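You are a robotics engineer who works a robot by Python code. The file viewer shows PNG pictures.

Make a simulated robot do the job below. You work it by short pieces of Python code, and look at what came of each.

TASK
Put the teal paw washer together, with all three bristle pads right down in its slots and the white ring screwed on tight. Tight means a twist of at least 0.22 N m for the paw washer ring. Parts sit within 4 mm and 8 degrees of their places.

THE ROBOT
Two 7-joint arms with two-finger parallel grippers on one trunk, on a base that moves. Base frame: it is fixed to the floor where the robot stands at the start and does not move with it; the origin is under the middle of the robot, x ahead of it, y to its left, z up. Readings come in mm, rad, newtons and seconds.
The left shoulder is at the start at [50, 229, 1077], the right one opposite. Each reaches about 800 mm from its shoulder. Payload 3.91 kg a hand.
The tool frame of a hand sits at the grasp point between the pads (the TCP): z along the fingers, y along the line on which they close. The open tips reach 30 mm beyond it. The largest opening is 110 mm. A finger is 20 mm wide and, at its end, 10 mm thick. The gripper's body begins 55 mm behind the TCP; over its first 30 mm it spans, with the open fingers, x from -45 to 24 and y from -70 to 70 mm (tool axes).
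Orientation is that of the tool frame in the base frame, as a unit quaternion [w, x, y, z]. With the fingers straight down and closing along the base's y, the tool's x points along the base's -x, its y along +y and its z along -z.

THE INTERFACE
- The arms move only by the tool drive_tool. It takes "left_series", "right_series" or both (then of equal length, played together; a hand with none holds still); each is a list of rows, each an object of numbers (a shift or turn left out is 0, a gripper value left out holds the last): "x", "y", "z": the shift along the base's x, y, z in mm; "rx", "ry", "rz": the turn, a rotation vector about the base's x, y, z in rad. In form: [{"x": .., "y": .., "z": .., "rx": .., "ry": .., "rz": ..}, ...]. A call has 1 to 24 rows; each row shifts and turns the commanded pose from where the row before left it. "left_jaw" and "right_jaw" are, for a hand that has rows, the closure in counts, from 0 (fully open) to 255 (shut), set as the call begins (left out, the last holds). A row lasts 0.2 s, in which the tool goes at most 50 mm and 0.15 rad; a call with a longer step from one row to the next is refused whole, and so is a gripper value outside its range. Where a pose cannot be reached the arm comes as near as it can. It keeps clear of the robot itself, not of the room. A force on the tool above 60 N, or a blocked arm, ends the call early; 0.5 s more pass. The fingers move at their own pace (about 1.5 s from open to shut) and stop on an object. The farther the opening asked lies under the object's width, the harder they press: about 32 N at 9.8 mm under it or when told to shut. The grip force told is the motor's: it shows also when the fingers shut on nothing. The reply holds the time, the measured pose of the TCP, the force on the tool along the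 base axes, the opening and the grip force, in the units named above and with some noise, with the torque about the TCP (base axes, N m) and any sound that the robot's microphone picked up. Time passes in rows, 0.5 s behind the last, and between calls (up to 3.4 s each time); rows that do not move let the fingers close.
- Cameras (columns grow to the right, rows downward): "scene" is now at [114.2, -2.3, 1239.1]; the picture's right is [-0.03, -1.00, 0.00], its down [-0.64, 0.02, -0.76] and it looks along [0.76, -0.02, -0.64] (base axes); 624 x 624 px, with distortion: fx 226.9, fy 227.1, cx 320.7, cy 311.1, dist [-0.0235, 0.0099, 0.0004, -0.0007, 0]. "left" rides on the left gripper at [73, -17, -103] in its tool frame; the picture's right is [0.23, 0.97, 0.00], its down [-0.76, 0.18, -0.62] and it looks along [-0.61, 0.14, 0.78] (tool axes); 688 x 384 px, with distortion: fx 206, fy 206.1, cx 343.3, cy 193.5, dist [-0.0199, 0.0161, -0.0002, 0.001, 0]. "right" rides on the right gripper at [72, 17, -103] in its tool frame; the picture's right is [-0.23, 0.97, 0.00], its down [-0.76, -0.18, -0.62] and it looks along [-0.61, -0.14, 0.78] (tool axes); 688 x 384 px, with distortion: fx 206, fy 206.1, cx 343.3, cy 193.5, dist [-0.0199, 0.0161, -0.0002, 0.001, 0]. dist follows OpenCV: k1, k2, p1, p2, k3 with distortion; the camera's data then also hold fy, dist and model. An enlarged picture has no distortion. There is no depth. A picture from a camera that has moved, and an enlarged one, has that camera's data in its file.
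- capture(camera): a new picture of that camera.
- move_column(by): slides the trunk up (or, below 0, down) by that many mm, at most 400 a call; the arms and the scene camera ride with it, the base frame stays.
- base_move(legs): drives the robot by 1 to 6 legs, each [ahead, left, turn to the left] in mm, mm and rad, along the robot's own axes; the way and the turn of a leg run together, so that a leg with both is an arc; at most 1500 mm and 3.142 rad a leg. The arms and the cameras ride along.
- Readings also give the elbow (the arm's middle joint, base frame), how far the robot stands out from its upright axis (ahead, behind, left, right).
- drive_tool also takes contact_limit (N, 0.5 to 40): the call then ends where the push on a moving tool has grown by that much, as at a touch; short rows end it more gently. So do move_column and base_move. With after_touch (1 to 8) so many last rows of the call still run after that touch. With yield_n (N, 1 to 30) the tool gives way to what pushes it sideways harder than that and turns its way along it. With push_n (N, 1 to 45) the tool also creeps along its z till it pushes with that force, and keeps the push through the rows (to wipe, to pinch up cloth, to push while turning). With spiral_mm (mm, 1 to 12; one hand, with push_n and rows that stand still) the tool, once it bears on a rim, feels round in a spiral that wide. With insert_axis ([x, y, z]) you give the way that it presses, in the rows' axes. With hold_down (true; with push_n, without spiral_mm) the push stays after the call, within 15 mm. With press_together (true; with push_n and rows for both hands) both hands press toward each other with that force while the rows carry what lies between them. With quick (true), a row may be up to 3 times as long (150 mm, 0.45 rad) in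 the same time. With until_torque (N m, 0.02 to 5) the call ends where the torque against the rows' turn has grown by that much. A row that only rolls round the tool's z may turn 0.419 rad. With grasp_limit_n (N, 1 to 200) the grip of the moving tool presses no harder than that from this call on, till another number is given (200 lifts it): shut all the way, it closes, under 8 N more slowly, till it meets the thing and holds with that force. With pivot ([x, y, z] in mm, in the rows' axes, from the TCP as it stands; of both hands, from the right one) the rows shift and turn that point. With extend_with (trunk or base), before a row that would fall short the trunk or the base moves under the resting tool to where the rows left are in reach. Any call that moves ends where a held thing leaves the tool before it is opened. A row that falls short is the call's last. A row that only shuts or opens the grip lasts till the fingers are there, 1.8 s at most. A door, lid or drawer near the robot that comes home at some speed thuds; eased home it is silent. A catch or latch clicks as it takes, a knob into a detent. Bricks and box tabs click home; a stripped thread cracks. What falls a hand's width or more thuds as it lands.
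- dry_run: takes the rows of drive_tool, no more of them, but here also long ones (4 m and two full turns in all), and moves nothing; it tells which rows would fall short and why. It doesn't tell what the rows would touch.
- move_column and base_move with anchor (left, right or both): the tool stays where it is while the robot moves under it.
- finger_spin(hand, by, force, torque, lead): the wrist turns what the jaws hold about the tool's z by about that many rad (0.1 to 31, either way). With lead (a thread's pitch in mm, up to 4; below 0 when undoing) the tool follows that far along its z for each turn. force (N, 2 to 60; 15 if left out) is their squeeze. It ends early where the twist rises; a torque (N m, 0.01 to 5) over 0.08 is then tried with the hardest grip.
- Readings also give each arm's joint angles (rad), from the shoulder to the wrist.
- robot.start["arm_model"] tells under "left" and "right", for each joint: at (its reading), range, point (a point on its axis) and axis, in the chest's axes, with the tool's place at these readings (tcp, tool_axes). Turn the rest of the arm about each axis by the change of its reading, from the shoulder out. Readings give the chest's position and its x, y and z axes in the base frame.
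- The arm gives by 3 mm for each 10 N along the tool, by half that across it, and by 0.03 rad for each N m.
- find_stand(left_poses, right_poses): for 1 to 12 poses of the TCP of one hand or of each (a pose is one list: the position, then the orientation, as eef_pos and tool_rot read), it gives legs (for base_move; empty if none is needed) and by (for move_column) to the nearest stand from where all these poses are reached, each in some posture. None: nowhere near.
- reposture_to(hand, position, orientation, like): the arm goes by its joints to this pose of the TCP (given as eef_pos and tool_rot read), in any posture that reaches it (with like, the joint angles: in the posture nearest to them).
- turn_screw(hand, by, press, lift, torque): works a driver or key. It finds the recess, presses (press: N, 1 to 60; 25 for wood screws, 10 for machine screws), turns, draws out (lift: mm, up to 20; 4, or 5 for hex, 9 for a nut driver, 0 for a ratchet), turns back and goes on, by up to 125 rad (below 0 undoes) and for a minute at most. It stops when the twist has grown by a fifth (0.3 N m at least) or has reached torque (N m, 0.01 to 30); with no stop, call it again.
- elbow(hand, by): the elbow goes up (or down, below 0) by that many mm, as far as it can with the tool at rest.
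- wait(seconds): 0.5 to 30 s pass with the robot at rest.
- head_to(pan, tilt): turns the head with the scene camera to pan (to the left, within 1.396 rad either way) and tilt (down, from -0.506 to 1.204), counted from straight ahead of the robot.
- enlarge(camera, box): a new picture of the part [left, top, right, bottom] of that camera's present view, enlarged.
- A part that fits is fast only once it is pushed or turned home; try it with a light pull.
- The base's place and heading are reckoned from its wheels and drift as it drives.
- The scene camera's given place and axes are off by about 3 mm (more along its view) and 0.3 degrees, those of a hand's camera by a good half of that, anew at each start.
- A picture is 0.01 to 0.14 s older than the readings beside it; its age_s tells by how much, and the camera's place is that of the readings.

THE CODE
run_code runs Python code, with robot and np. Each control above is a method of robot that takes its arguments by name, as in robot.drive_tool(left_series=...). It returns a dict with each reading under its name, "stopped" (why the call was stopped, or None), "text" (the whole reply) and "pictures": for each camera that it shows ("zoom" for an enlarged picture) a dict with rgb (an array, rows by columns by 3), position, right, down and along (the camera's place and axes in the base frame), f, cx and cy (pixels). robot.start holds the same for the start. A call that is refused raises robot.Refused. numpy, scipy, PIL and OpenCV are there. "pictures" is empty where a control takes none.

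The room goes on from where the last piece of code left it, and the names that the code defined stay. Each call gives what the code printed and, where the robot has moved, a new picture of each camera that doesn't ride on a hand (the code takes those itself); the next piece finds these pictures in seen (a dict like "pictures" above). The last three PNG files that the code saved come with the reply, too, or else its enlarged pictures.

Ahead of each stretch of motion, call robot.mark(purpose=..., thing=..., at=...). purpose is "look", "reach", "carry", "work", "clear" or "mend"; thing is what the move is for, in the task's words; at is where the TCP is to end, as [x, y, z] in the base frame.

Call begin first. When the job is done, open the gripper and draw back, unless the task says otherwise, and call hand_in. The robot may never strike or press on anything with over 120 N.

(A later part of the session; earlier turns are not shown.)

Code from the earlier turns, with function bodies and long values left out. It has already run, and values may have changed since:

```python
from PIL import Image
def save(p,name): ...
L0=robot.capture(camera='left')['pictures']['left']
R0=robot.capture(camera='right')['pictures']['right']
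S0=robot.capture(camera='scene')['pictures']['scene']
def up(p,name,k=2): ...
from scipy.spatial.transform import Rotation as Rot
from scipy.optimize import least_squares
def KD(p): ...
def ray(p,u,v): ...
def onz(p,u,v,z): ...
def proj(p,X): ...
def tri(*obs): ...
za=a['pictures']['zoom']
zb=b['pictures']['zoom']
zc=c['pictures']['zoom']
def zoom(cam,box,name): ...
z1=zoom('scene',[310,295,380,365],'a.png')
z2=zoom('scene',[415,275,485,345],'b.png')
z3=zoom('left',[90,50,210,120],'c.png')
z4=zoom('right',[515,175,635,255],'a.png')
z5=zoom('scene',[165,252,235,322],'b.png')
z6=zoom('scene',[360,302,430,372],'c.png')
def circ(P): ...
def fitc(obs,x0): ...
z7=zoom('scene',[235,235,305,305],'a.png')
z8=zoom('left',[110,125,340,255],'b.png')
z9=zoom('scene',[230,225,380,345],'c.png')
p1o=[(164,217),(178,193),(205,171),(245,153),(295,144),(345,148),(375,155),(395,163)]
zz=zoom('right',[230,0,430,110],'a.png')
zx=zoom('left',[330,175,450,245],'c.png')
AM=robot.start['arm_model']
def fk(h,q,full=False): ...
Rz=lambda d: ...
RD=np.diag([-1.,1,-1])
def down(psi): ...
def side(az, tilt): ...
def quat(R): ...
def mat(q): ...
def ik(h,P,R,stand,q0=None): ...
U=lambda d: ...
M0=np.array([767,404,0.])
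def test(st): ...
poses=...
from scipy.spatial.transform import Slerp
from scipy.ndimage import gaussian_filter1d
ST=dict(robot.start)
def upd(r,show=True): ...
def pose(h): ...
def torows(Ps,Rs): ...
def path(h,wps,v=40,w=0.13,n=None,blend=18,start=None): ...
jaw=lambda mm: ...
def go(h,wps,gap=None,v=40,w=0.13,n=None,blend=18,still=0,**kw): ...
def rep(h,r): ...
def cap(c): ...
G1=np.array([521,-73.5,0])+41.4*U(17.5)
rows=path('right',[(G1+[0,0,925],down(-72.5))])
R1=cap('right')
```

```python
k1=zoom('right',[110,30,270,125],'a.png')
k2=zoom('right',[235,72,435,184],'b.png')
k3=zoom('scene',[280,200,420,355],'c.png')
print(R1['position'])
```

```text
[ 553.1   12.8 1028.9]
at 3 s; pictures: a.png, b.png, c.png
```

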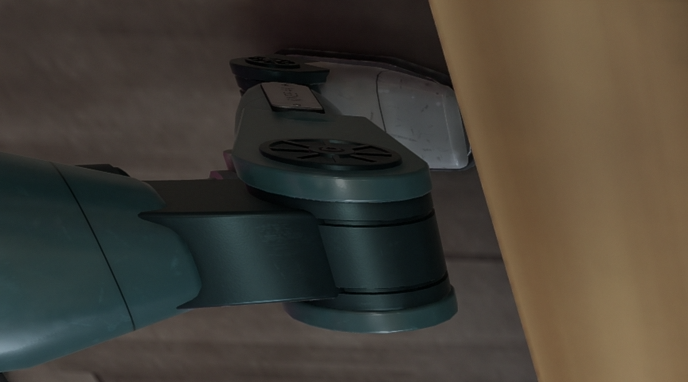

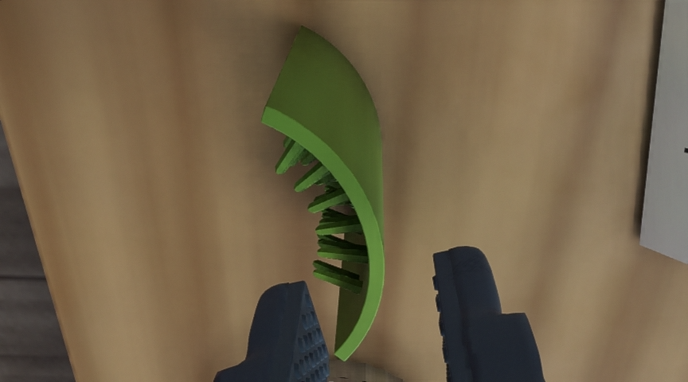

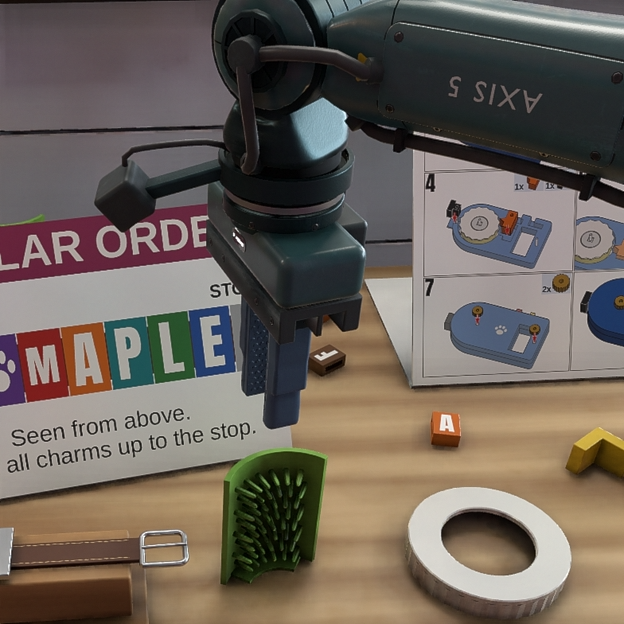

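```python
print('knee',tri((zz,250,60),(k1,400,333)),tri((zz,350,40),(k1,370,198)))
for uv in [(468,165),(450,85),(290,50),(380,68),(440,20),(100,20)]: print(uv,onz(k1,*uv,0),onz(k1,*uv,250))
def onx(p,u,v,x):
    o,d=ray(p,u,v);return o+d*(x-o[0])/d[0]
for uv in [(155,95),(120,85),(60,60),(60,125),(0,55),(0,130)]: print('torso',uv,onx(R1,*uv,0),onx(R1,*uv,120))
for u in (343,400,500,600,687): print('R0 top',onz(R0,u,0,0),onz(R0,u,0,250),onz(R0,u,0,760))
print('corners',tri((k2,266,108),(z3,346,193),(z1,164,217)),tri((k2,345,361),(z3,83,216),(z1,395,163)))
print('corners R+S',tri((k2,266,108),(z1,164,217)),tri((k2,345,361),(z1,395,163)),tri((k2,302,26),(z1,157,447)))
po=[(266,108),(300,126),(335,156),(362,193),(379,236),(384,275),(378,311),(362,342),(345,361)]
pi_=[(262,121),(295,138),(325,164),(350,200),(365,240),(369,275),(364,305),(352,333),(335,354)]
for z in (854,856,858): print(z,circ([onz(k2,*q,z) for q in po]),circ([onz(k2,*q,z) for q in pi_]),onz(k2,*po[0],z),onz(k2,*po[-1],z))
print(onz(k2,302,26,760))
k4=zoom('right',[0,0,240,134],'a.png')
im=np.clip((k4['rgb']/255.)**0.55*255,0,255).astype(np.uint8);Image.fromarray(im).resize((1376,764)).save('a.png')
```

```text
knee (array([ 214.4, -180.7,  494.9]), [0.8, 0.8]) (array([ 220.3, -104.5,  490.6]), [0.9, 0.9])
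(468, 165) [  35.62 -171.52    0.  ] [ 161.36 -126.73  250.  ]
(450, 85) [ 37.81 -99.38   0.  ] [163.02 -72.12 250.  ]
(290, 50) [-114.84  -82.47    0.  ] [ 47.45 -59.32 250.  ]
(380, 68) [-29.28 -90.44   0.  ] [112.22 -65.35 250.  ]
(440, 20) [ 44.02 -45.52   0.  ] [167.72 -31.35 250.  ]
(100, 20) [-293.    -72.78    0.  ] [-87.41 -51.99 250.  ]
torso (155, 95) [   0.   -186.8   363.27] [ 120.   -143.5   507.68]
torso (120, 85) [   0.   -144.44  452.36] [ 120.   -110.33  577.45]
torso (60, 60) [  0.   -88.45 538.74] [120.   -66.49 645.08]
torso (60, 125) [   0.   -187.98  616.45] [ 120.   -144.42  705.93]
torso (0, 55) [  0.   -80.37 609.75] [120.   -60.16 700.69]
torso (0, 130) [   0.   -174.29  685.32] [ 120.   -133.7   759.86]
R0 top [166.42 -61.06   0.  ] [186.78 -65.9  250.  ] [228.31 -75.77 760.  ]
R0 top [222.25 174.96   0.  ] [230.94 120.78 250.  ] [248.66  10.25 760.  ]
R0 top [323.88 584.51   0.  ] [311.32 444.7  250.  ] [285.7  159.51 760.  ]
R0 top [434.36 973.27   0.  ] [398.7  752.19 250.  ] [325.96 301.19 760.  ]
R0 top [ 536.49 1278.48    0.  ] [479.48 993.59 250.  ] [363.18 412.42 760.  ]
corners (array([532.4, -33.1, 856.9]), [2.1, 2.6, 1.4]) (array([ 554.1, -101.5,  857.4]), [2.5, 2.8, 0.9])
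corners R+S (array([532. , -33.7, 859.5]), [0.7, 0.7]) (array([ 553.8, -101.8,  859.7]), [1.1, 1.1]) (array([532.5, -33.5, 762.4]), [0.5, 0.5])
854 (array([517.2, -79.8]), np.float64(46.0), np.float64(0.3)) (array([516.1, -79.4]), np.float64(43.0), np.float64(0.2)) [531.38 -35.95 854.  ] [ 554.11 -106.86  854.  ]
856 (array([517.6, -78.7]), np.float64(45.5), np.float64(0.3)) (array([516.5, -78.4]), np.float64(42.5), np.float64(0.2)) [531.63 -35.4  856.  ] [ 554.1  -105.49  856.  ]
858 (array([518. , -77.6]), np.float64(44.9), np.float64(0.3)) (array([517. , -77.3]), np.float64(42.1), np.float64(0.2)) [531.88 -34.84 858.  ] [ 554.09 -104.13  858.  ]
[532.35 -34.51 760.  ]
at 3 s; pictures: a.png
```

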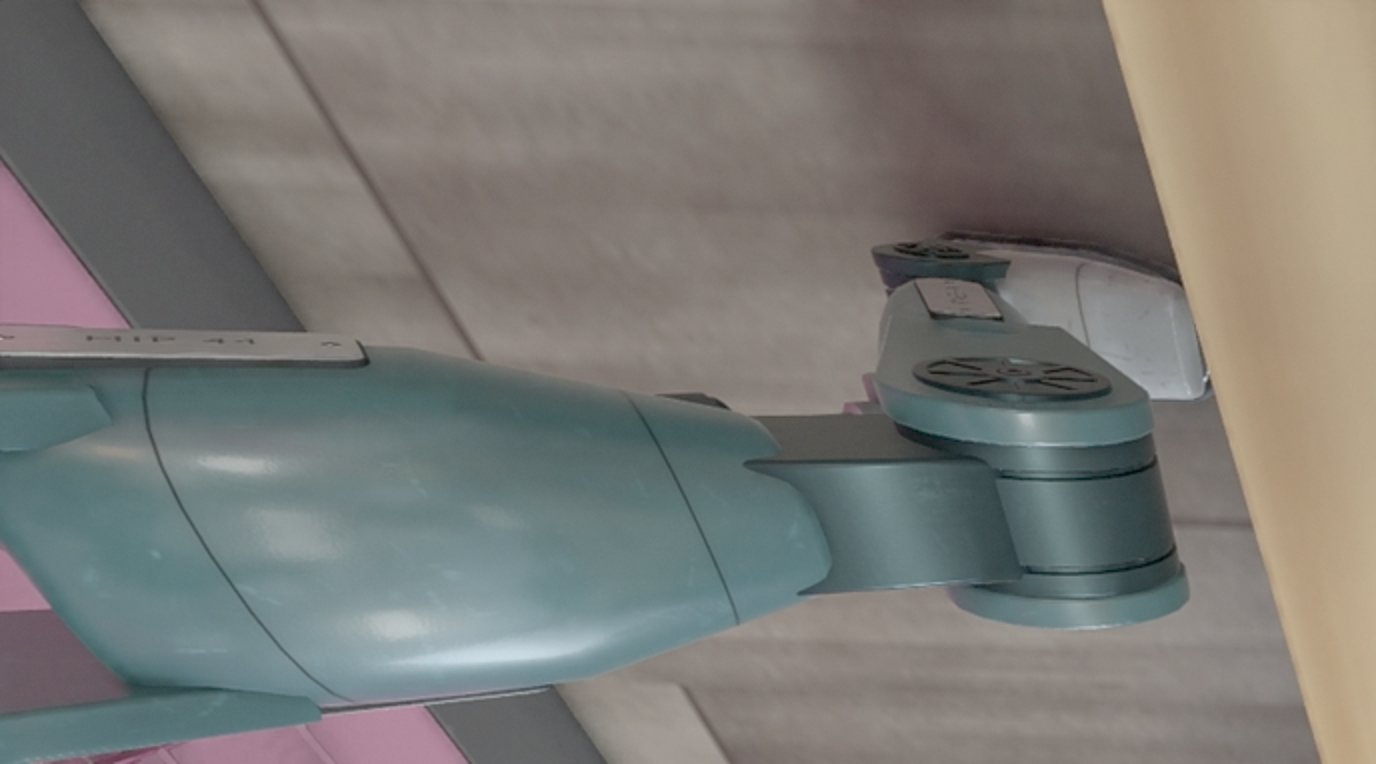

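```python
def ony(o,d,y): return o+d*(y-o[1])/d[1]
for (t,b_) in [((150,350),(300,712)),((420,347),(550,682)),((640,395),(725,626)),((1040,395),(1080,628))]:
    o,d1=ray(k4,t[0]/2,t[1]/2);_,d2=ray(k4,b_[0]/2,b_[1]/2);d=(d1+d2)/np.linalg.norm(d1+d2)
    for y in (-115,-140):
        X=ony(o,d,y);print(y,X,'half width',round(np.linalg.norm(X-o)*np.linalg.norm(d1-d2)/2))
def totool(p,h,PR=None):
    P,R=PR or pose(h);q=dict(p);q['position']=R.T@(p['position']-P)
    for k in ('right','down','along'): q[k]=R.T@p[k]
    return q
t2=totool(k2,'right');print(t2['position'])
print(onz(t2,304,281,30),onz(t2,433,254,30),onx(t2,304,281,10),onx(t2,433,254,10))
print(onx(t2,292,380,10),onx(t2,449,378,10))
print('scene check: tips',proj(k3,[pose('right')[0]+pose('right')[1]@np.array(v) for v in [(10,-22.7,30),(-10,-22.7,30),(10,-12.7,30),(10,12.7,30)]]))
```

```text
-115 [  68.36 -115.    662.9 ] half width 49
-140 [ -26.47 -140.    591.3 ] half width 58
-115 [ 109.7  -115.    627.63] half width 49
-140 [  22.96 -140.    549.13] half width 58
-115 [ 150.03 -115.    601.91] half width 35
-140 [  71.18 -140.    518.38] half width 42
-115 [ 254.96 -115.    564.9 ] half width 39
-140 [ 196.64 -140.    474.14] half width 47
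[  72.52   16.01 -104.32]
[  7.12 -14.02  30.  ] [ 7.03 13.87 30.  ] [ 10.   -12.7   24.09] [10.   13.97 23.91]
[ 10.   -12.02 -10.69] [ 10.    13.48 -18.22]
scene check: tips [[268.37 431.99]
 [298.86 425.07]
 [261.98 422.23]
 [246.45 398.56]]
at 3 s; pictures: none, as the robot has not moved
```

```python
r=go('right',[([559,-63,877],down(-72.3))],v=25)
def grip(h,gap,**kw):
    r=upd(robot.drive_tool(**{h+'_series':[{'x':0}],h+'_jaw':jaw(gap)},**kw),False);rep(h,r);return r
k5=zoom('right',[235,72,435,184],'a.png')
if abs(r['right_wrist_force'][2])<3:
    r=grip('right',0)
k6=zoom('right',[215,72,455,206],'b.png');t6=totool(k6,'right')
k7=zoom('scene',[310,290,380,360],'c.png')
```

```text
right stop: None pos [559.3 -62.  878.4] yaw -72.3 z [0.0, -0.003, -1.0] F [-0.4, 0.6, -0.1] T [-0.01, 0.05, 0.01] gap 25.5 0.1 q [1.639, 0.234, -1.721, 1.134, -1.456, 1.478, -0.991]
   ["right joints allow a turn about the tool's z of: [4.014, -1.92]"]
right stop: None pos [559.4 -61.7 878. ] yaw -72.2 z [0.0, -0.003, -1.0] F [-1.2, -1.6, -0.1] T [0.0, 0.0, 0.01] gap 0.1 21.9 q [1.637, 0.234, -1.721, 1.133, -1.456, 1.477, -0.991]
   ['left_mean force: [-0.46, 0.1, -0.2]', 'right_mean force: [0.0, -0.14, 0.13]', "right joints allow a turn about the tool's z of: [4.014, -1.92]"]
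at 5 s; pictures: scene, a.png, b.png, c.png
```

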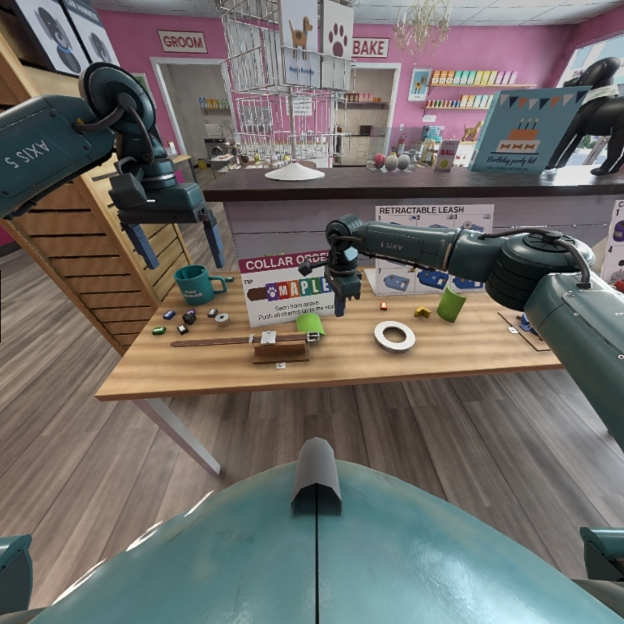

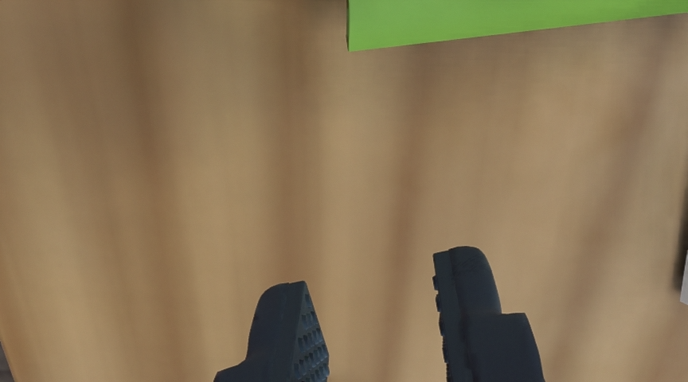

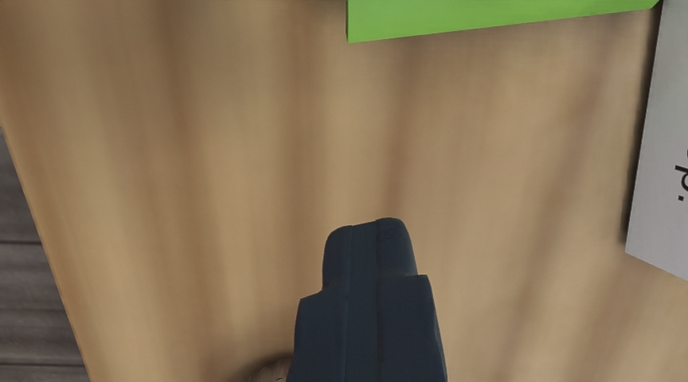

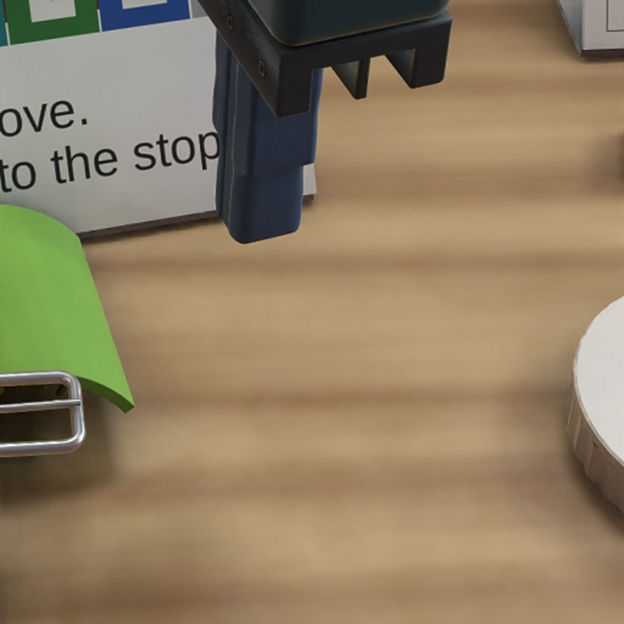

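```python
R2=cap('right');up(R2,'a.png');PR2=pose('right')
k8=zoom('scene',[270,285,360,375],'b.png')
k9=zoom('left',[110,35,310,165],'c.png')
print(r['text'])
```

```text
clock: 4.8
left_eef_pos: [483.3, 231.8, 1067.2]
left_tool_rot: [0.0, -0.001, 1.0, 0.0]
left_wrist_force: [0.1, -0.6, -0.2]
left_mean force: [-0.46, 0.1, -0.2]
left_wrist_torque: [0.03, 0.01, -0.01]
left_finger_gap: 110.0
left_finger_force: 0.0
left_joint angles: [1.805, 0.735, -1.332, 1.515, -1.407, 1.972, -2.304]
left_elbow: [285.9, 422.1, 1134.6]
right_eef_pos: [559.4, -61.7, 878.0]
right_tool_rot: [0.001, 0.589, 0.808, -0.001]
right_wrist_force: [-1.2, -1.6, -0.1]
right_mean force: [0.0, -0.14, 0.13]
right_wrist_torque: [0.0, 0.0, 0.01]
right_finger_gap: 0.1
right_finger_force: 21.9
right_joint angles: [1.637, 0.234, -1.721, 1.133, -1.456, 1.477, -0.991]
right_elbow: [357.8, -281.5, 1090.3]
right joints allow a turn about the tool's z of: [4.014, -1.92]
trunk travel left (down, up): [-297.0, 206.0]
robot x, y, heading: [3.9, -2.1, 0.002]
stands out: [620.0, 295.0, 491.0, 349.0]
chest position: [0.7, -0.4, 1075.7]
chest axes: [[1.0, 0.0, 0.0], [0.0, 1.0, 0.0], [0.0, 0.0, 1.0]]
head pan, tilt: [-0.028, 0.7]
at 5 s; pictures: a.png, b.png, c.png
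```

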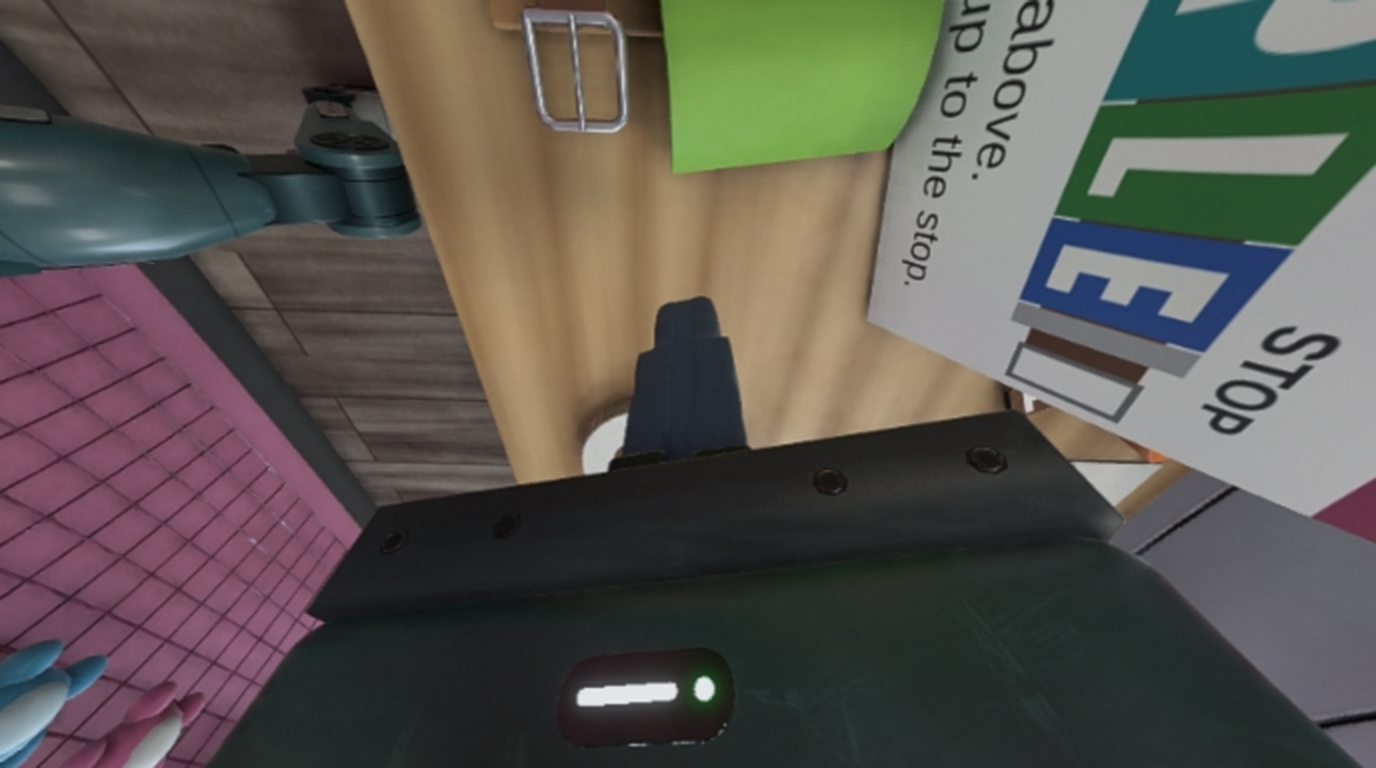

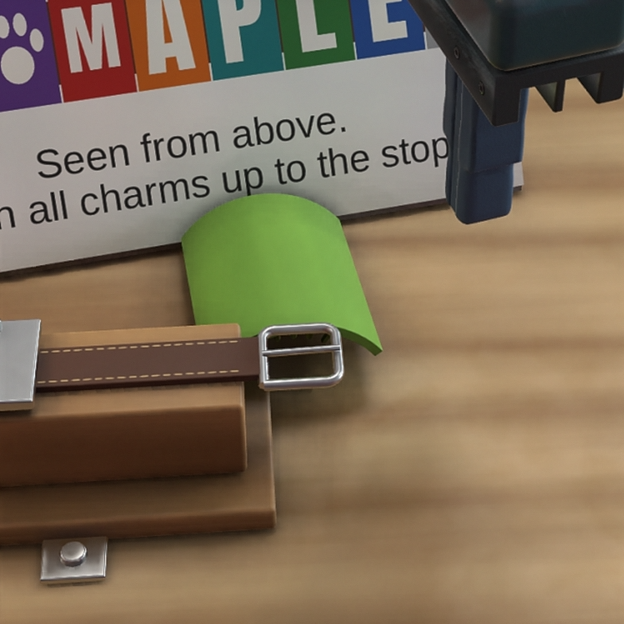

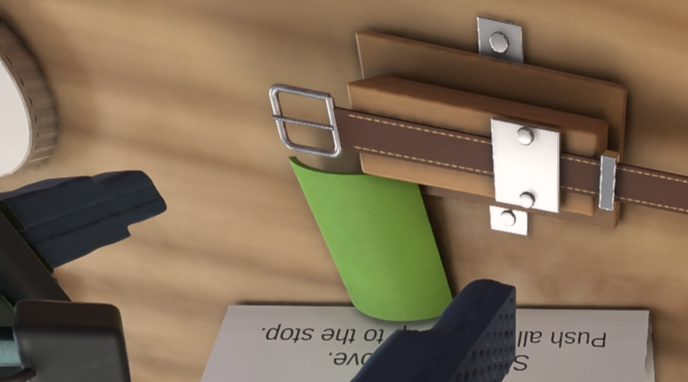

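```python
def bright(p,name,g=0.55,k=1.5):
    im=np.clip((p['rgb']/255.)**g*255,0,255).astype(np.uint8);Image.fromarray(im).resize((int(im.shape[1]*k),int(im.shape[0]*k)),Image.LANCZOS).save(name)
m1=zoom('scene',[292,308,332,348],'a.png');bright(m1,'a.png',0.5,1.5)
m2=zoom('left',[170,70,270,145],'b.png');bright(m2,'b.png',0.8,2)
print('near right corner',tri((k8,383,351),(k9,289,158),(R2,672/2,174/2)),tri((k8,383,351),(R2,672/2,174/2)))
print('far right corner',tri((k8,339,219),(k9,354,307),(R2,886/2,148/2)),tri((k8,339,219),(R2,886/2,148/2)))
print('far left',onz(k8,181,243,765))
print('sign br now',onz(R2,868/2,320/2,762),'before',onz(R1,845/2,286/2,762))
print('sign bl now',onz(k9,649,310,762),'before',onz(L0,629/2,282/2,762))
print('block corner far right',tri((k8,240,323),(k9,362,174)),'near right',tri((k8,245,406),(k9,348,84)),'plate',tri((k8,276,513),(k9,356,33)))
print('buckle',tri((k8,338,325),(k9,280,151),(R2,624/2,130/2)))
```

```text
near right corner (array([550.3, -26.8, 779.5]), [1.1, 2.2, 2.0]) (array([549.5, -27.5, 782.3]), [0.7, 0.7])
far right corner (array([648.6, -11.5, 763.9]), [1.0, 1.5, 2.1]) (array([644.8, -11.8, 768.7]), [0.7, 0.7])
far left [634.51  59.77 765.  ]
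sign br now [ 671.51 -102.27  762.  ] before [ 672.48 -101.68  762.  ]
sign bl now [604.28 195.17 762.  ] before [605.57 195.72 762.  ]
block corner far right (array([540.4,  29.6, 807.4]), [1.0, 1.0]) near right (array([497.8,  27.4, 806.5]), [2.1, 2.1]) plate (array([480.1,  16.6, 767.9]), [1.3, 1.3])
buckle (array([533.9,  -8.5, 813.4]), [0.3, 1.8, 1.6])
at 5 s; pictures: a.png, b.png
```

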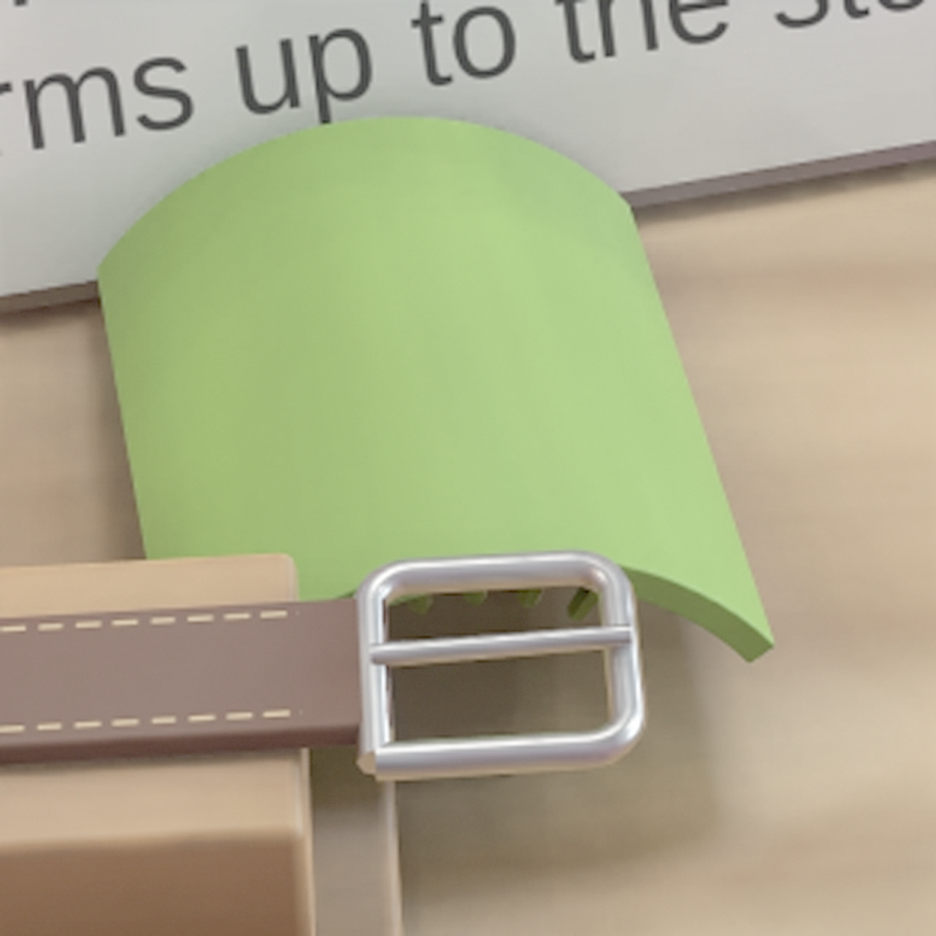

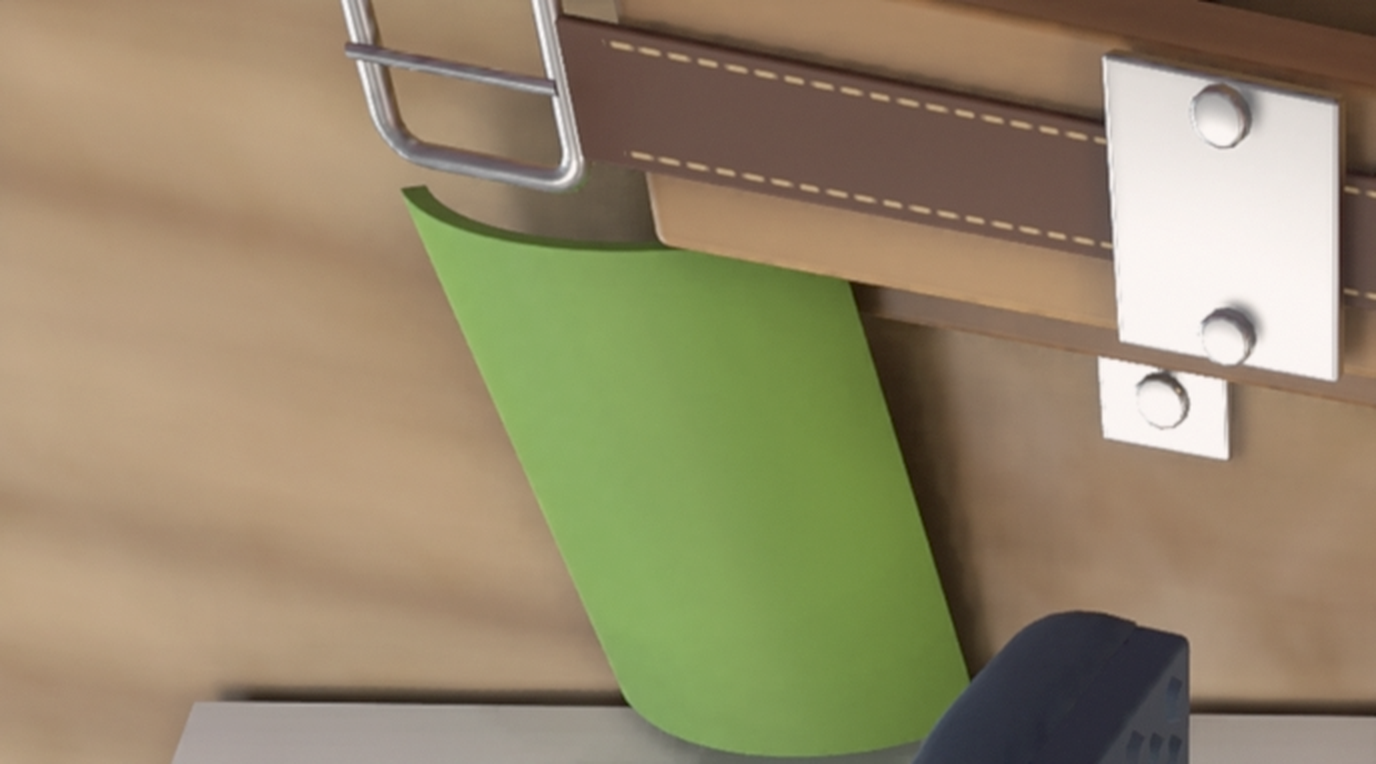

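```python
f1=zoom('left',[215,118,305,168],'a.png');bright(f1,'a.png',0.5,1.5)
f2=zoom('left',[385,155,475,205],'b.png');bright(f2,'b.png',0.7,1.5)
im=R0['rgb'][115:215,240:470];im=np.clip((im/255.)**0.55*255,0,255).astype(np.uint8)
Image.fromarray(im).resize((230*6,100*6),Image.BICUBIC).save('c.png')
for p in (f1,f2,L0,k9,m2): 
    t=totool(p,'left');print(t['position'],t['along'].round(4).tolist())
```

```text
[  70.64  -18.26 -102.2 ] [-0.6079, 0.14, 0.7816]
[  70.64  -18.26 -102.2 ] [-0.6079, 0.14, 0.7816]
[  70.64  -18.26 -102.2 ] [-0.6079, 0.14, 0.7816]
[  70.64  -18.26 -102.2 ] [-0.6079, 0.14, 0.7816]
[  70.64  -18.26 -102.2 ] [-0.6079, 0.14, 0.7816]
at 5 s; pictures: a.png, b.png, c.png
```

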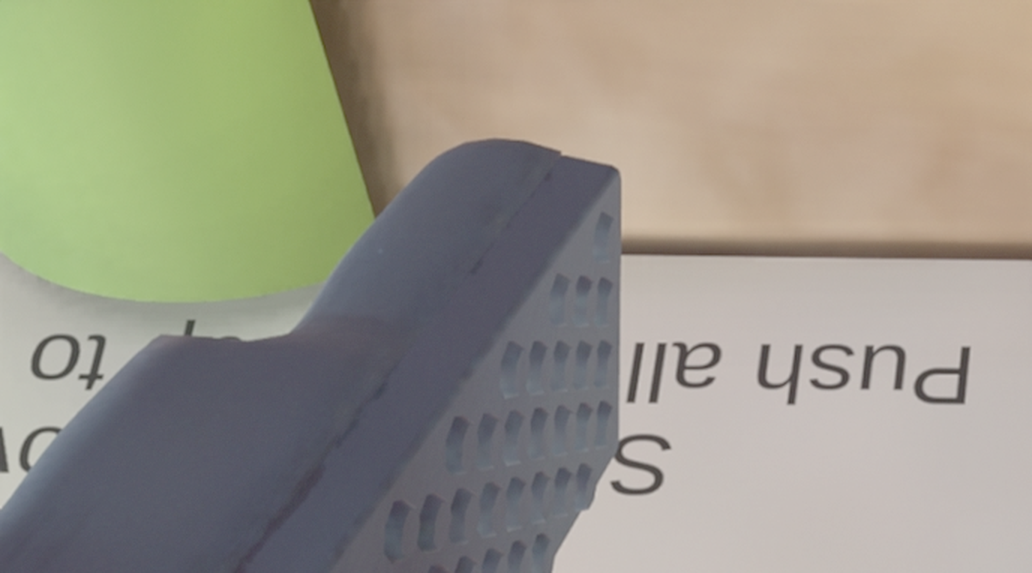

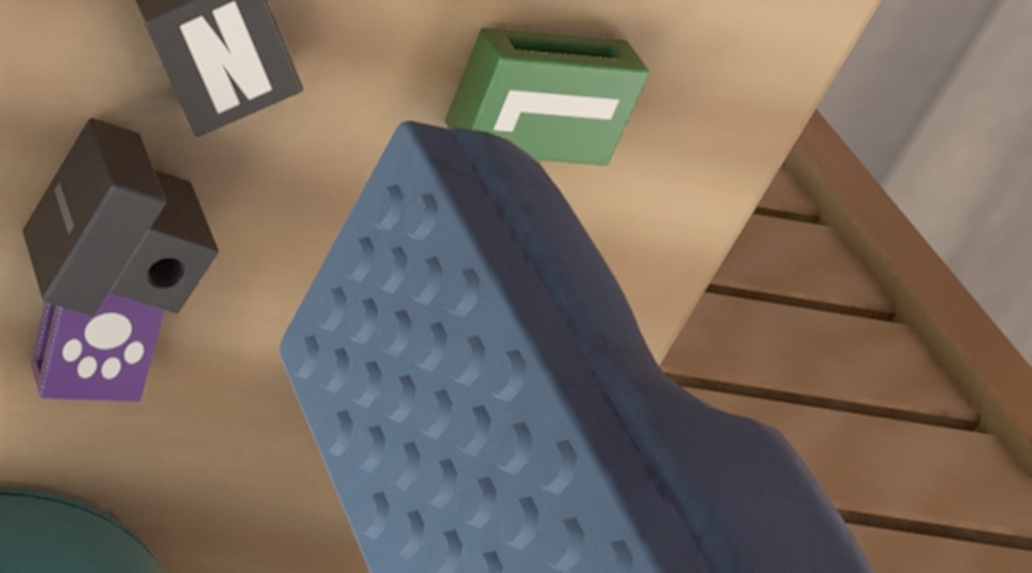

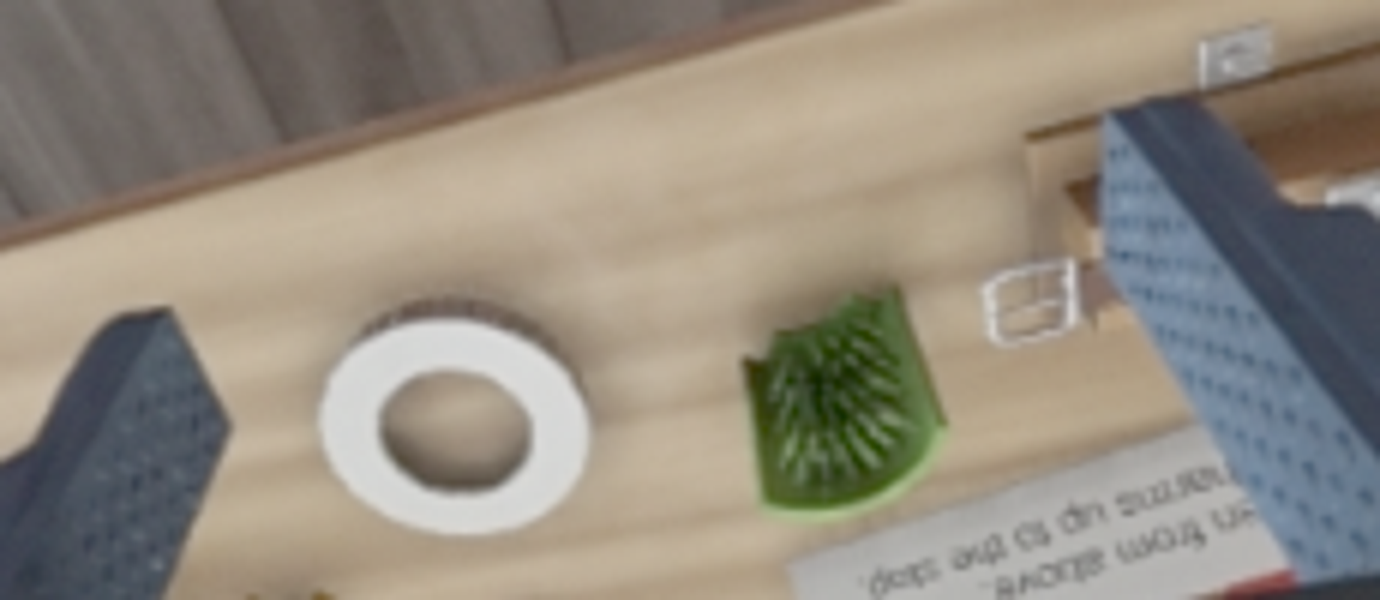

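```python
PL0=(np.array(robot.start['left_eef_pos']),mat(robot.start['left_tool_rot']));PR0=(np.array(robot.start['right_eef_pos']),mat(robot.start['right_tool_rot']))
tipsL=[(f1,620/1.5,167/1.5,(10,-55,30)),(f1,619/1.5,456/1.5,(-10,-55,30)),(f2,402/1.5,120/1.5,(10,55,30)),(f2,279/1.5,349/1.5,(-10,55,30))]
cv=lambda x,y:(240+(x+.5)/6-.5,115+(y+.5)/6-.5)
tipsR=[(R0,*cv(170,306),(10,-55,30)),(R0,*cv(233,428),(-10,-55,30)),(R0,*cv(1105,112),(10,55,30)),(R0,*cv(1102,255),(-10,55,30))]
for tips,h,PR in ((tipsL,'left',PL0),(tipsR,'right',PR0)):
    for p,u,v,X in tips: print(h,ony(*ray(totool(p,h,PR),u,v),X[1]))
def adj(p,c):
    q=dict(p);A=np.array([p['right'],p['down'],p['along']]).T;q['position']=p['position']+A@c[:3]
    B=A@Rot.from_rotvec(np.radians(c[3:])).as_matrix();q['right'],q['down'],q['along']=B.T;return q
camof={id(p):'scene' for p in (S0,za,zb,zc,z1,z2,z5,z6,z7,z9,k3,k7,k8,m1)}
camof.update({id(p):'left' for p in (L0,z3,z8,zx,k9,m2,f1,f2)});camof.update({id(p):'right' for p in (R0,R1,R2,z4,k2,k5,k6)})
tracks={'screw':[(k8,74,552),(k9,499,42),(R0,*cv(1236,56))],
'disk':[(zc,374,464),(L0,704/2,328/2),(R0,1056/2,349/2)],
'straptip':[(za,127,404),(L0,835/2,235/2),(R0,1234/2,233/2)],
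'padL':[(k2,266,108),(z3,346,193),(z1,164,217)],'padR':[(k2,345,361),(z3,83,216),(z1,395,163)],
'padLi':[(k2,262,121),(z3,331,186),(z1,177,219)],'padRi':[(k2,335,354),(z3,89,208),(z1,390,169)],
'padbot':[(k2,302,26),(z1,157,447)],
'br1':[(z1,329,226),(z3,200,182),(k2,314,264)],'br2':[(z1,305,224),(z3,228,191),(k2,318,246)],
'fallen':[(m1,774/1.5,646/1.5),(m2,402/2,189/2),(k5,350,50)],
'signbr':[(k7,315,193),(k9,230,305),(k6,626,252),(k2,641,244)],
'signbl':[(z9,86,487),(k9,649,310)],
'block':[(m1,293/1.5,555/1.5),(m2,662/2,245/2)],
'plate':[(k8,276,513),(k9,356,33),(R1,531/2,38/2),(R2,493/2,28/2)],
'Rch':[(z5,471,526),(zx,181,49)] and [(z5,462,506),(zx,186,54)]}
del tracks['Rch']
names=['scene','left','right']
def res(x):
    C=dict(zip(names,x.reshape(3,6)));out=[]
    for n,s in zip(names,(1,.6,.6)): out+=list(C[n]/(s*np.array([2,2,3.5,.2,.2,.2])))
    for t in tracks.values():
        rs=[ray(adj(p,C[camof[id(p)]]),u,v) for p,u,v in t];Ms=[np.eye(3)-np.outer(d,d) for o,d in rs]
        X=np.linalg.solve(sum(Ms),sum(M@o for M,(o,d) in zip(Ms,rs)))
        for M,(o,d),(p,_,_) in zip(Ms,rs,t): out+=list(M@(X-o)/(0.4+np.linalg.norm(X-o)/p['f']*.7))
    for tips,h,PR in ((tipsL,'left',PL0),(tipsR,'right',PR0)):
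        for p,u,v,X in tips:
            o,d=ray(adj(p,C[h]),u,v);out+=list((np.eye(3)-np.outer(d,d))@(PR[0]+PR[1]@X-o)/1.0)
    return np.array(out)
s=least_squares(res,np.zeros(18),diff_step=None,x_scale=1);CAL=dict(zip(names,s.x.reshape(3,6)));print(CAL,np.abs(s.fun).max())
for n,t in tracks.items(): print(n,tri(*[(adj(p,CAL[camof[id(p)]]),u,v) for p,u,v in t]))
```

```text
left [  6.61 -55.    31.49]
left [-13.21 -55.    31.64]
left [ 6.59 55.   30.18]
left [-12.38  55.    30.2 ]
right [  9.02 -55.    29.44]
right [-10.06 -55.    29.05]
right [13.38 55.   19.09]
right [-3.94 55.   19.7 ]
{'scene': array([ 0.04,  2.1 , -4.93, -0.13,  0.14, -0.03]), 'left': array([ 0.29, -1.21, -3.19,  0.02, -0.12, -0.14]), 'right': array([-1.22, -1.31,  2.68,  0.06, -0.09, -0.06])} 2.0071263606380807
screw (array([464. ,  89.3, 762.4]), [0.5, 0.2, 0.3])
disk (array([627.6, 281.7, 782. ]), [0.8, 0.6, 1.3])
straptip (array([497.3, 363.4, 811.4]), [0.9, 0.9, 1.8])
padL (array([530.4, -34.8, 855.5]), [0.5, 0.4, 0.3])
padR (array([ 552.3, -103.7,  855.6]), [0.6, 0.3, 0.4])
padLi (array([529.5, -38.1, 855.4]), [0.2, 0.4, 0.3])
padRi (array([ 549.6, -101.6,  855.6]), [0.5, 0.4, 0.1])
padbot (array([530.7, -34.8, 757.8]), [0.1, 0.1])
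br1 (array([541.9, -83.1, 840.3]), [0.9, 0.5, 1.4])
br2 (array([542.7, -76.5, 840.7]), [0.4, 0.4, 0.8])
fallen (array([548.4, -28.4, 777.6]), [0.3, 0.1, 0.2])
signbr (array([ 667.8, -100.4,  763. ]), [1.0, 0.4, 0.6, 0.9])
signbl (array([601. , 193.5, 765.5]), [0.3, 0.3])
block (array([537.8,  28. , 805.5]), [0.1, 0.1])
plate (array([476.2,  14.4, 767.6]), [0.2, 1.0, 0.6, 0.4])
at 5 s; pictures: none, as the robot has not moved
```

```python
PR_,PA,PH=44.5,np.radians(54.3),97.5
def parc(z,r=PR_,n=200):
    a=np.linspace(-PA,PA,n);return np.c_[r*np.cos(a)-PR_*np.cos(PA),r*np.sin(a),np.full(n,z)]
HC=PR_*np.sin(PA)
PAD={'t+':np.array([[0,HC,0]]),'t-':np.array([[0,-HC,0]]),'b+':np.array([[0,HC,-PH]]),'b-':np.array([[0,-HC,-PH]]),
 'ti+':parc(0,41.5)[-1:],'ti-':parc(0,41.5)[:1],'bi+':parc(-PH,41.5)[-1:],'bi-':parc(-PH,41.5)[:1],
 'top':parc(0),'topi':parc(0,41.5),'bot':parc(-PH),'e+':np.c_[np.zeros(200),np.full(200,HC),np.linspace(-PH,0,200)],'e-':np.c_[np.zeros(200),np.full(200,-HC),np.linspace(-PH,0,200)]}
def dcurve(o,d,X):
    V=(X-o)-np.outer((X-o)@d,d)
    if len(V)==1: return V[0]
    A,B=V[:-1],V[1:];t=np.clip(-(A*(B-A)).sum(1)/(((B-A)**2).sum(1)+1e-12),0,1);Q=A+t[:,None]*(B-A);return Q[np.argmin((Q**2).sum(1))]
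def fitpad(obs,P0,R0_,upright=False,z=None):
    def f(x):
        R=Rot.from_rotvec(x[3:]/100).as_matrix()@R0_;out=[dcurve(*ray(p,u,v),PAD[k]@R.T+P0+x[:3]) for p,k,pts in obs for u,v in pts]
        if upright: out.append(x[3:5]*20)
        if z is not None: out.append([(P0[2]+x[2]-z)*5])
        return np.concatenate(out)
    s=least_squares(f,np.zeros(6));R=Rot.from_rotvec(s.x[3:]/100).as_matrix()@R0_
    print('pad at',P0+s.x[:3],'normal az',round(np.degrees(np.arctan2(R[1,0],R[0,0])),1),'up',R[:,2].round(3).tolist(),'err',np.abs(s.fun).max().round(2));return P0+s.x[:3],R
A_=lambda p:adj(p,CAL[camof[id(p)]])
sc=lambda pts,k:[(u/k,v/k) for u,v in pts]
zf=np.array([-.975,-.165,.15]);zf/=np.linalg.norm(zf);yf=np.cross(zf,[0,0,1]);yf/=np.linalg.norm(yf);Rf=np.c_[np.cross(yf,zf),yf,zf]
obs=[(A_(m1),'t-',sc([(774,646)],1.5)),(A_(m1),'b-',sc([(629,204)],1.5)),(A_(m1),'b+',sc([(97,268)],1.5)),(A_(m1),'bot',sc([(200,177),(300,131),(400,117),(520,140)],1.5)),(A_(m1),'e+',sc([(146,555)],1.5)),(A_(m1),'top',sc([(700,587)],1.5)),
(A_(m2),'t-',sc([(402,189)],2)),(A_(m2),'b-',sc([(624,694)],2)),(A_(m2),'top',sc([(480,235),(600,251),(660,250)],2)),(A_(m2),'e+',sc([(852,285),(968,675)],2)),(A_(m2),'bot',sc([(700,742),(800,756),(900,745)],2)),
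(A_(k5),'t-',[(350,50)]),(A_(k6),'b-',[(651,9)])]
Pf,Rf=fitpad(obs,np.array([542,7,778.]),Rf);print(Rf);print({k:(PAD[k]@Rf.T+Pf)[0] for k in ('t+','t-','b+','b-')})
print('plate back edge',onz(A_(m2),870/2,315/2,767.5),'tab',onz(A_(m2),1103/2,438/2,760),'clamp',tri((A_(k8),40,320),(A_(k9),497,205)),'bolt',tri((A_(za),434,363),(A_(k9),527,201)))
print('card',onz(A_(S0),376,295,759),onz(A_(S0),488,291,759),[onx(A_(S0),375,206,x) for x in (800,850)])
test((220,280,20,1076))
```

```text
pad at [542.99   7.4  777.64] normal az 9.1 up [-0.978, -0.156, 0.138] err 0.83
[[ 0.14 -0.16 -0.98]
 [ 0.02  0.99 -0.16]
 [ 0.99 -0.    0.14]]
{'t+': array([537.31,  43.09, 777.64]), 't-': array([548.67, -28.29, 777.64]), 'b+': array([632.67,  58.26, 764.16]), 'b-': array([644.04, -13.11, 764.17])}
plate back edge [554.95  44.03 767.5 ] tab [570.66  82.74 760.  ] clamp (array([535.2, 103.3, 812.5]), [0.5, 0.5]) bolt (array([527.6, 120.8, 819.3]), [0.5, 0.5])
card [ 761.73 -220.77  759.  ] [ 777.01 -646.02  759.  ] [array([ 800.  , -180.05, 1050.87]), array([ 850.  , -192.92, 1037.13])]
stand (220, 280, 20, 1076)
 L 110 [ 0.96  0.25 -1.18  0.9  -0.63  0.97 -1.72] 0.0 [408. 655. 909.]
 L 130 [ 0.8   0.39 -1.12  1.32 -0.85  0.42 -1.47] 0.0 [357. 681. 877.]
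 L 150 [ 1.02  0.46 -1.59  1.56 -0.86 -0.32 -1.15] 0.0 [377. 708. 925.]
 R pad2 [ 1.39  1.83 -1.55  0.92 -1.44  1.48 -0.96] 0.0 [ 395. -224. 1087.]
 R pad3 [ 1.52  0.74 -1.51  1.04 -1.62  1.57 -1.02] 0.0 [ 640.  -16. 1064.]
 R pad3up [ 1.74  0.69 -1.47  0.95 -1.58  1.81 -1.06] 0.0 [ 641.   -3. 1120.]
 R s10 [ 1.59  0.17 -1.55  0.88 -1.57  1.6  -0.68] 0.0 [ 646.  158. 1082.]
 R s10up [ 1.75  0.12 -1.49  0.78 -1.52  1.76 -0.72] 0.0 [ 638.  171. 1132.]
 R s130 [ 1.75  0.16 -1.48  1.09 -1.47  1.76  0.6 ] 0.0 [ 641.  158. 1133.]
 R s250 [ 1.71  0.38 -1.41  1.31 -1.5   1.81 -1.5 ] 0.0 [ 653.   90. 1119.]
 R far [ 1.57  0.1  -1.56  0.83 -1.58  1.57 -0.32] 0.0 [ 641.  178. 1075.]
 R ring [ 1.3   2.21 -1.77  1.94 -1.57  1.12 -0.46] 0.0 [ 281. -219. 1117.]
at 5 s; pictures: none, as the robot has not moved
```

```python
def both(lw,rw,lgap=None,rgap=None,v=40,w=0.13,**kw):
    n=max(len(path('left',lw,v,w)),len(path('right',rw,v,w)));Lr=path('left',lw,v,w,n);Rr=path('right',rw,v,w,n)
    d=robot.dry_run(left_series=Lr[:24],right_series=Rr[:24])['text'];print(n,d)
    if 'every row' not in d: return
    for i in range(0,n,24):
        a=dict(left_series=Lr[i:i+24],right_series=Rr[i:i+24],**kw)
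        if lgap is not None:a['left_jaw']=jaw(lgap)
        if rgap is not None:a['right_jaw']=jaw(rgap)
        r=upd(robot.drive_tool(**a),False)
        if r['stopped']: break
    rep('left',r);rep('right',r);return r
def Z(cam,box,name=None,g=0.8,k=2):
    p=adj(robot.enlarge(camera=cam,box=[int(x) for x in box])['pictures']['zoom'],CAL[cam])
    if name: bright(p,name,g,k)
    return p
def Cp(cam,name=None):
    p=adj(cap(cam),CAL[cam])
    if name: bright(p,name,0.8,2)
    return p
fl=lambda P:[float(x) for x in P]
RG=Rz(9.1)@Rot.from_euler('y',-20,degrees=True).as_matrix()@RD
E=Pf-36*Rf[:,2];TG=E+(7-30)*RG[:,2];print(RG[:,2],E,TG)
robot.mark(purpose='mend',thing='tipped bristle pad',at=fl(TG))
r=both([(TG-130*RG[:,2]+[0,25,0],RG),(TG-60*RG[:,2],RG)],[([585,-345,1040],down(-194))],lgap=92,rgap=92)
L1=Cp('left','a.png');n1=Z('left',[220,40,460,190],'b.png')
```

```text
[ 0.34  0.05 -0.94] [578.2   13.   772.66] [570.43  11.76 794.28]
19 every row is in reach
left stop: None pos [552.4   5.4 852.3] yaw 9.1 z [0.335, 0.056, -0.94] F [-0.1, -0.5, -0.2] T [0.01, -0.04, 0.0] gap 91.9 0.0 q [1.559, 0.178, -1.705, 1.367, -1.901, 1.368, -1.737]
   ["left joints allow a turn about the tool's z of: [1.222, -5.236]", "right joints allow a turn about the tool's z of: [2.443, -3.491]"]
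right stop: None pos [ 584.3 -348.4 1041. ] yaw -194.4 z [0.002, -0.0, -1.0] F [0.0, 0.0, -0.4] T [0.03, 0.02, -0.01] gap 91.9 0.0 q [1.936, 0.639, -1.768, 0.885, -1.361, 1.77, 0.492]
   ["left joints allow a turn about the tool's z of: [1.222, -5.236]", "right joints allow a turn about the tool's z of: [2.443, -3.491]"]
at 9 s; pictures: scene, a.png, b.png
```

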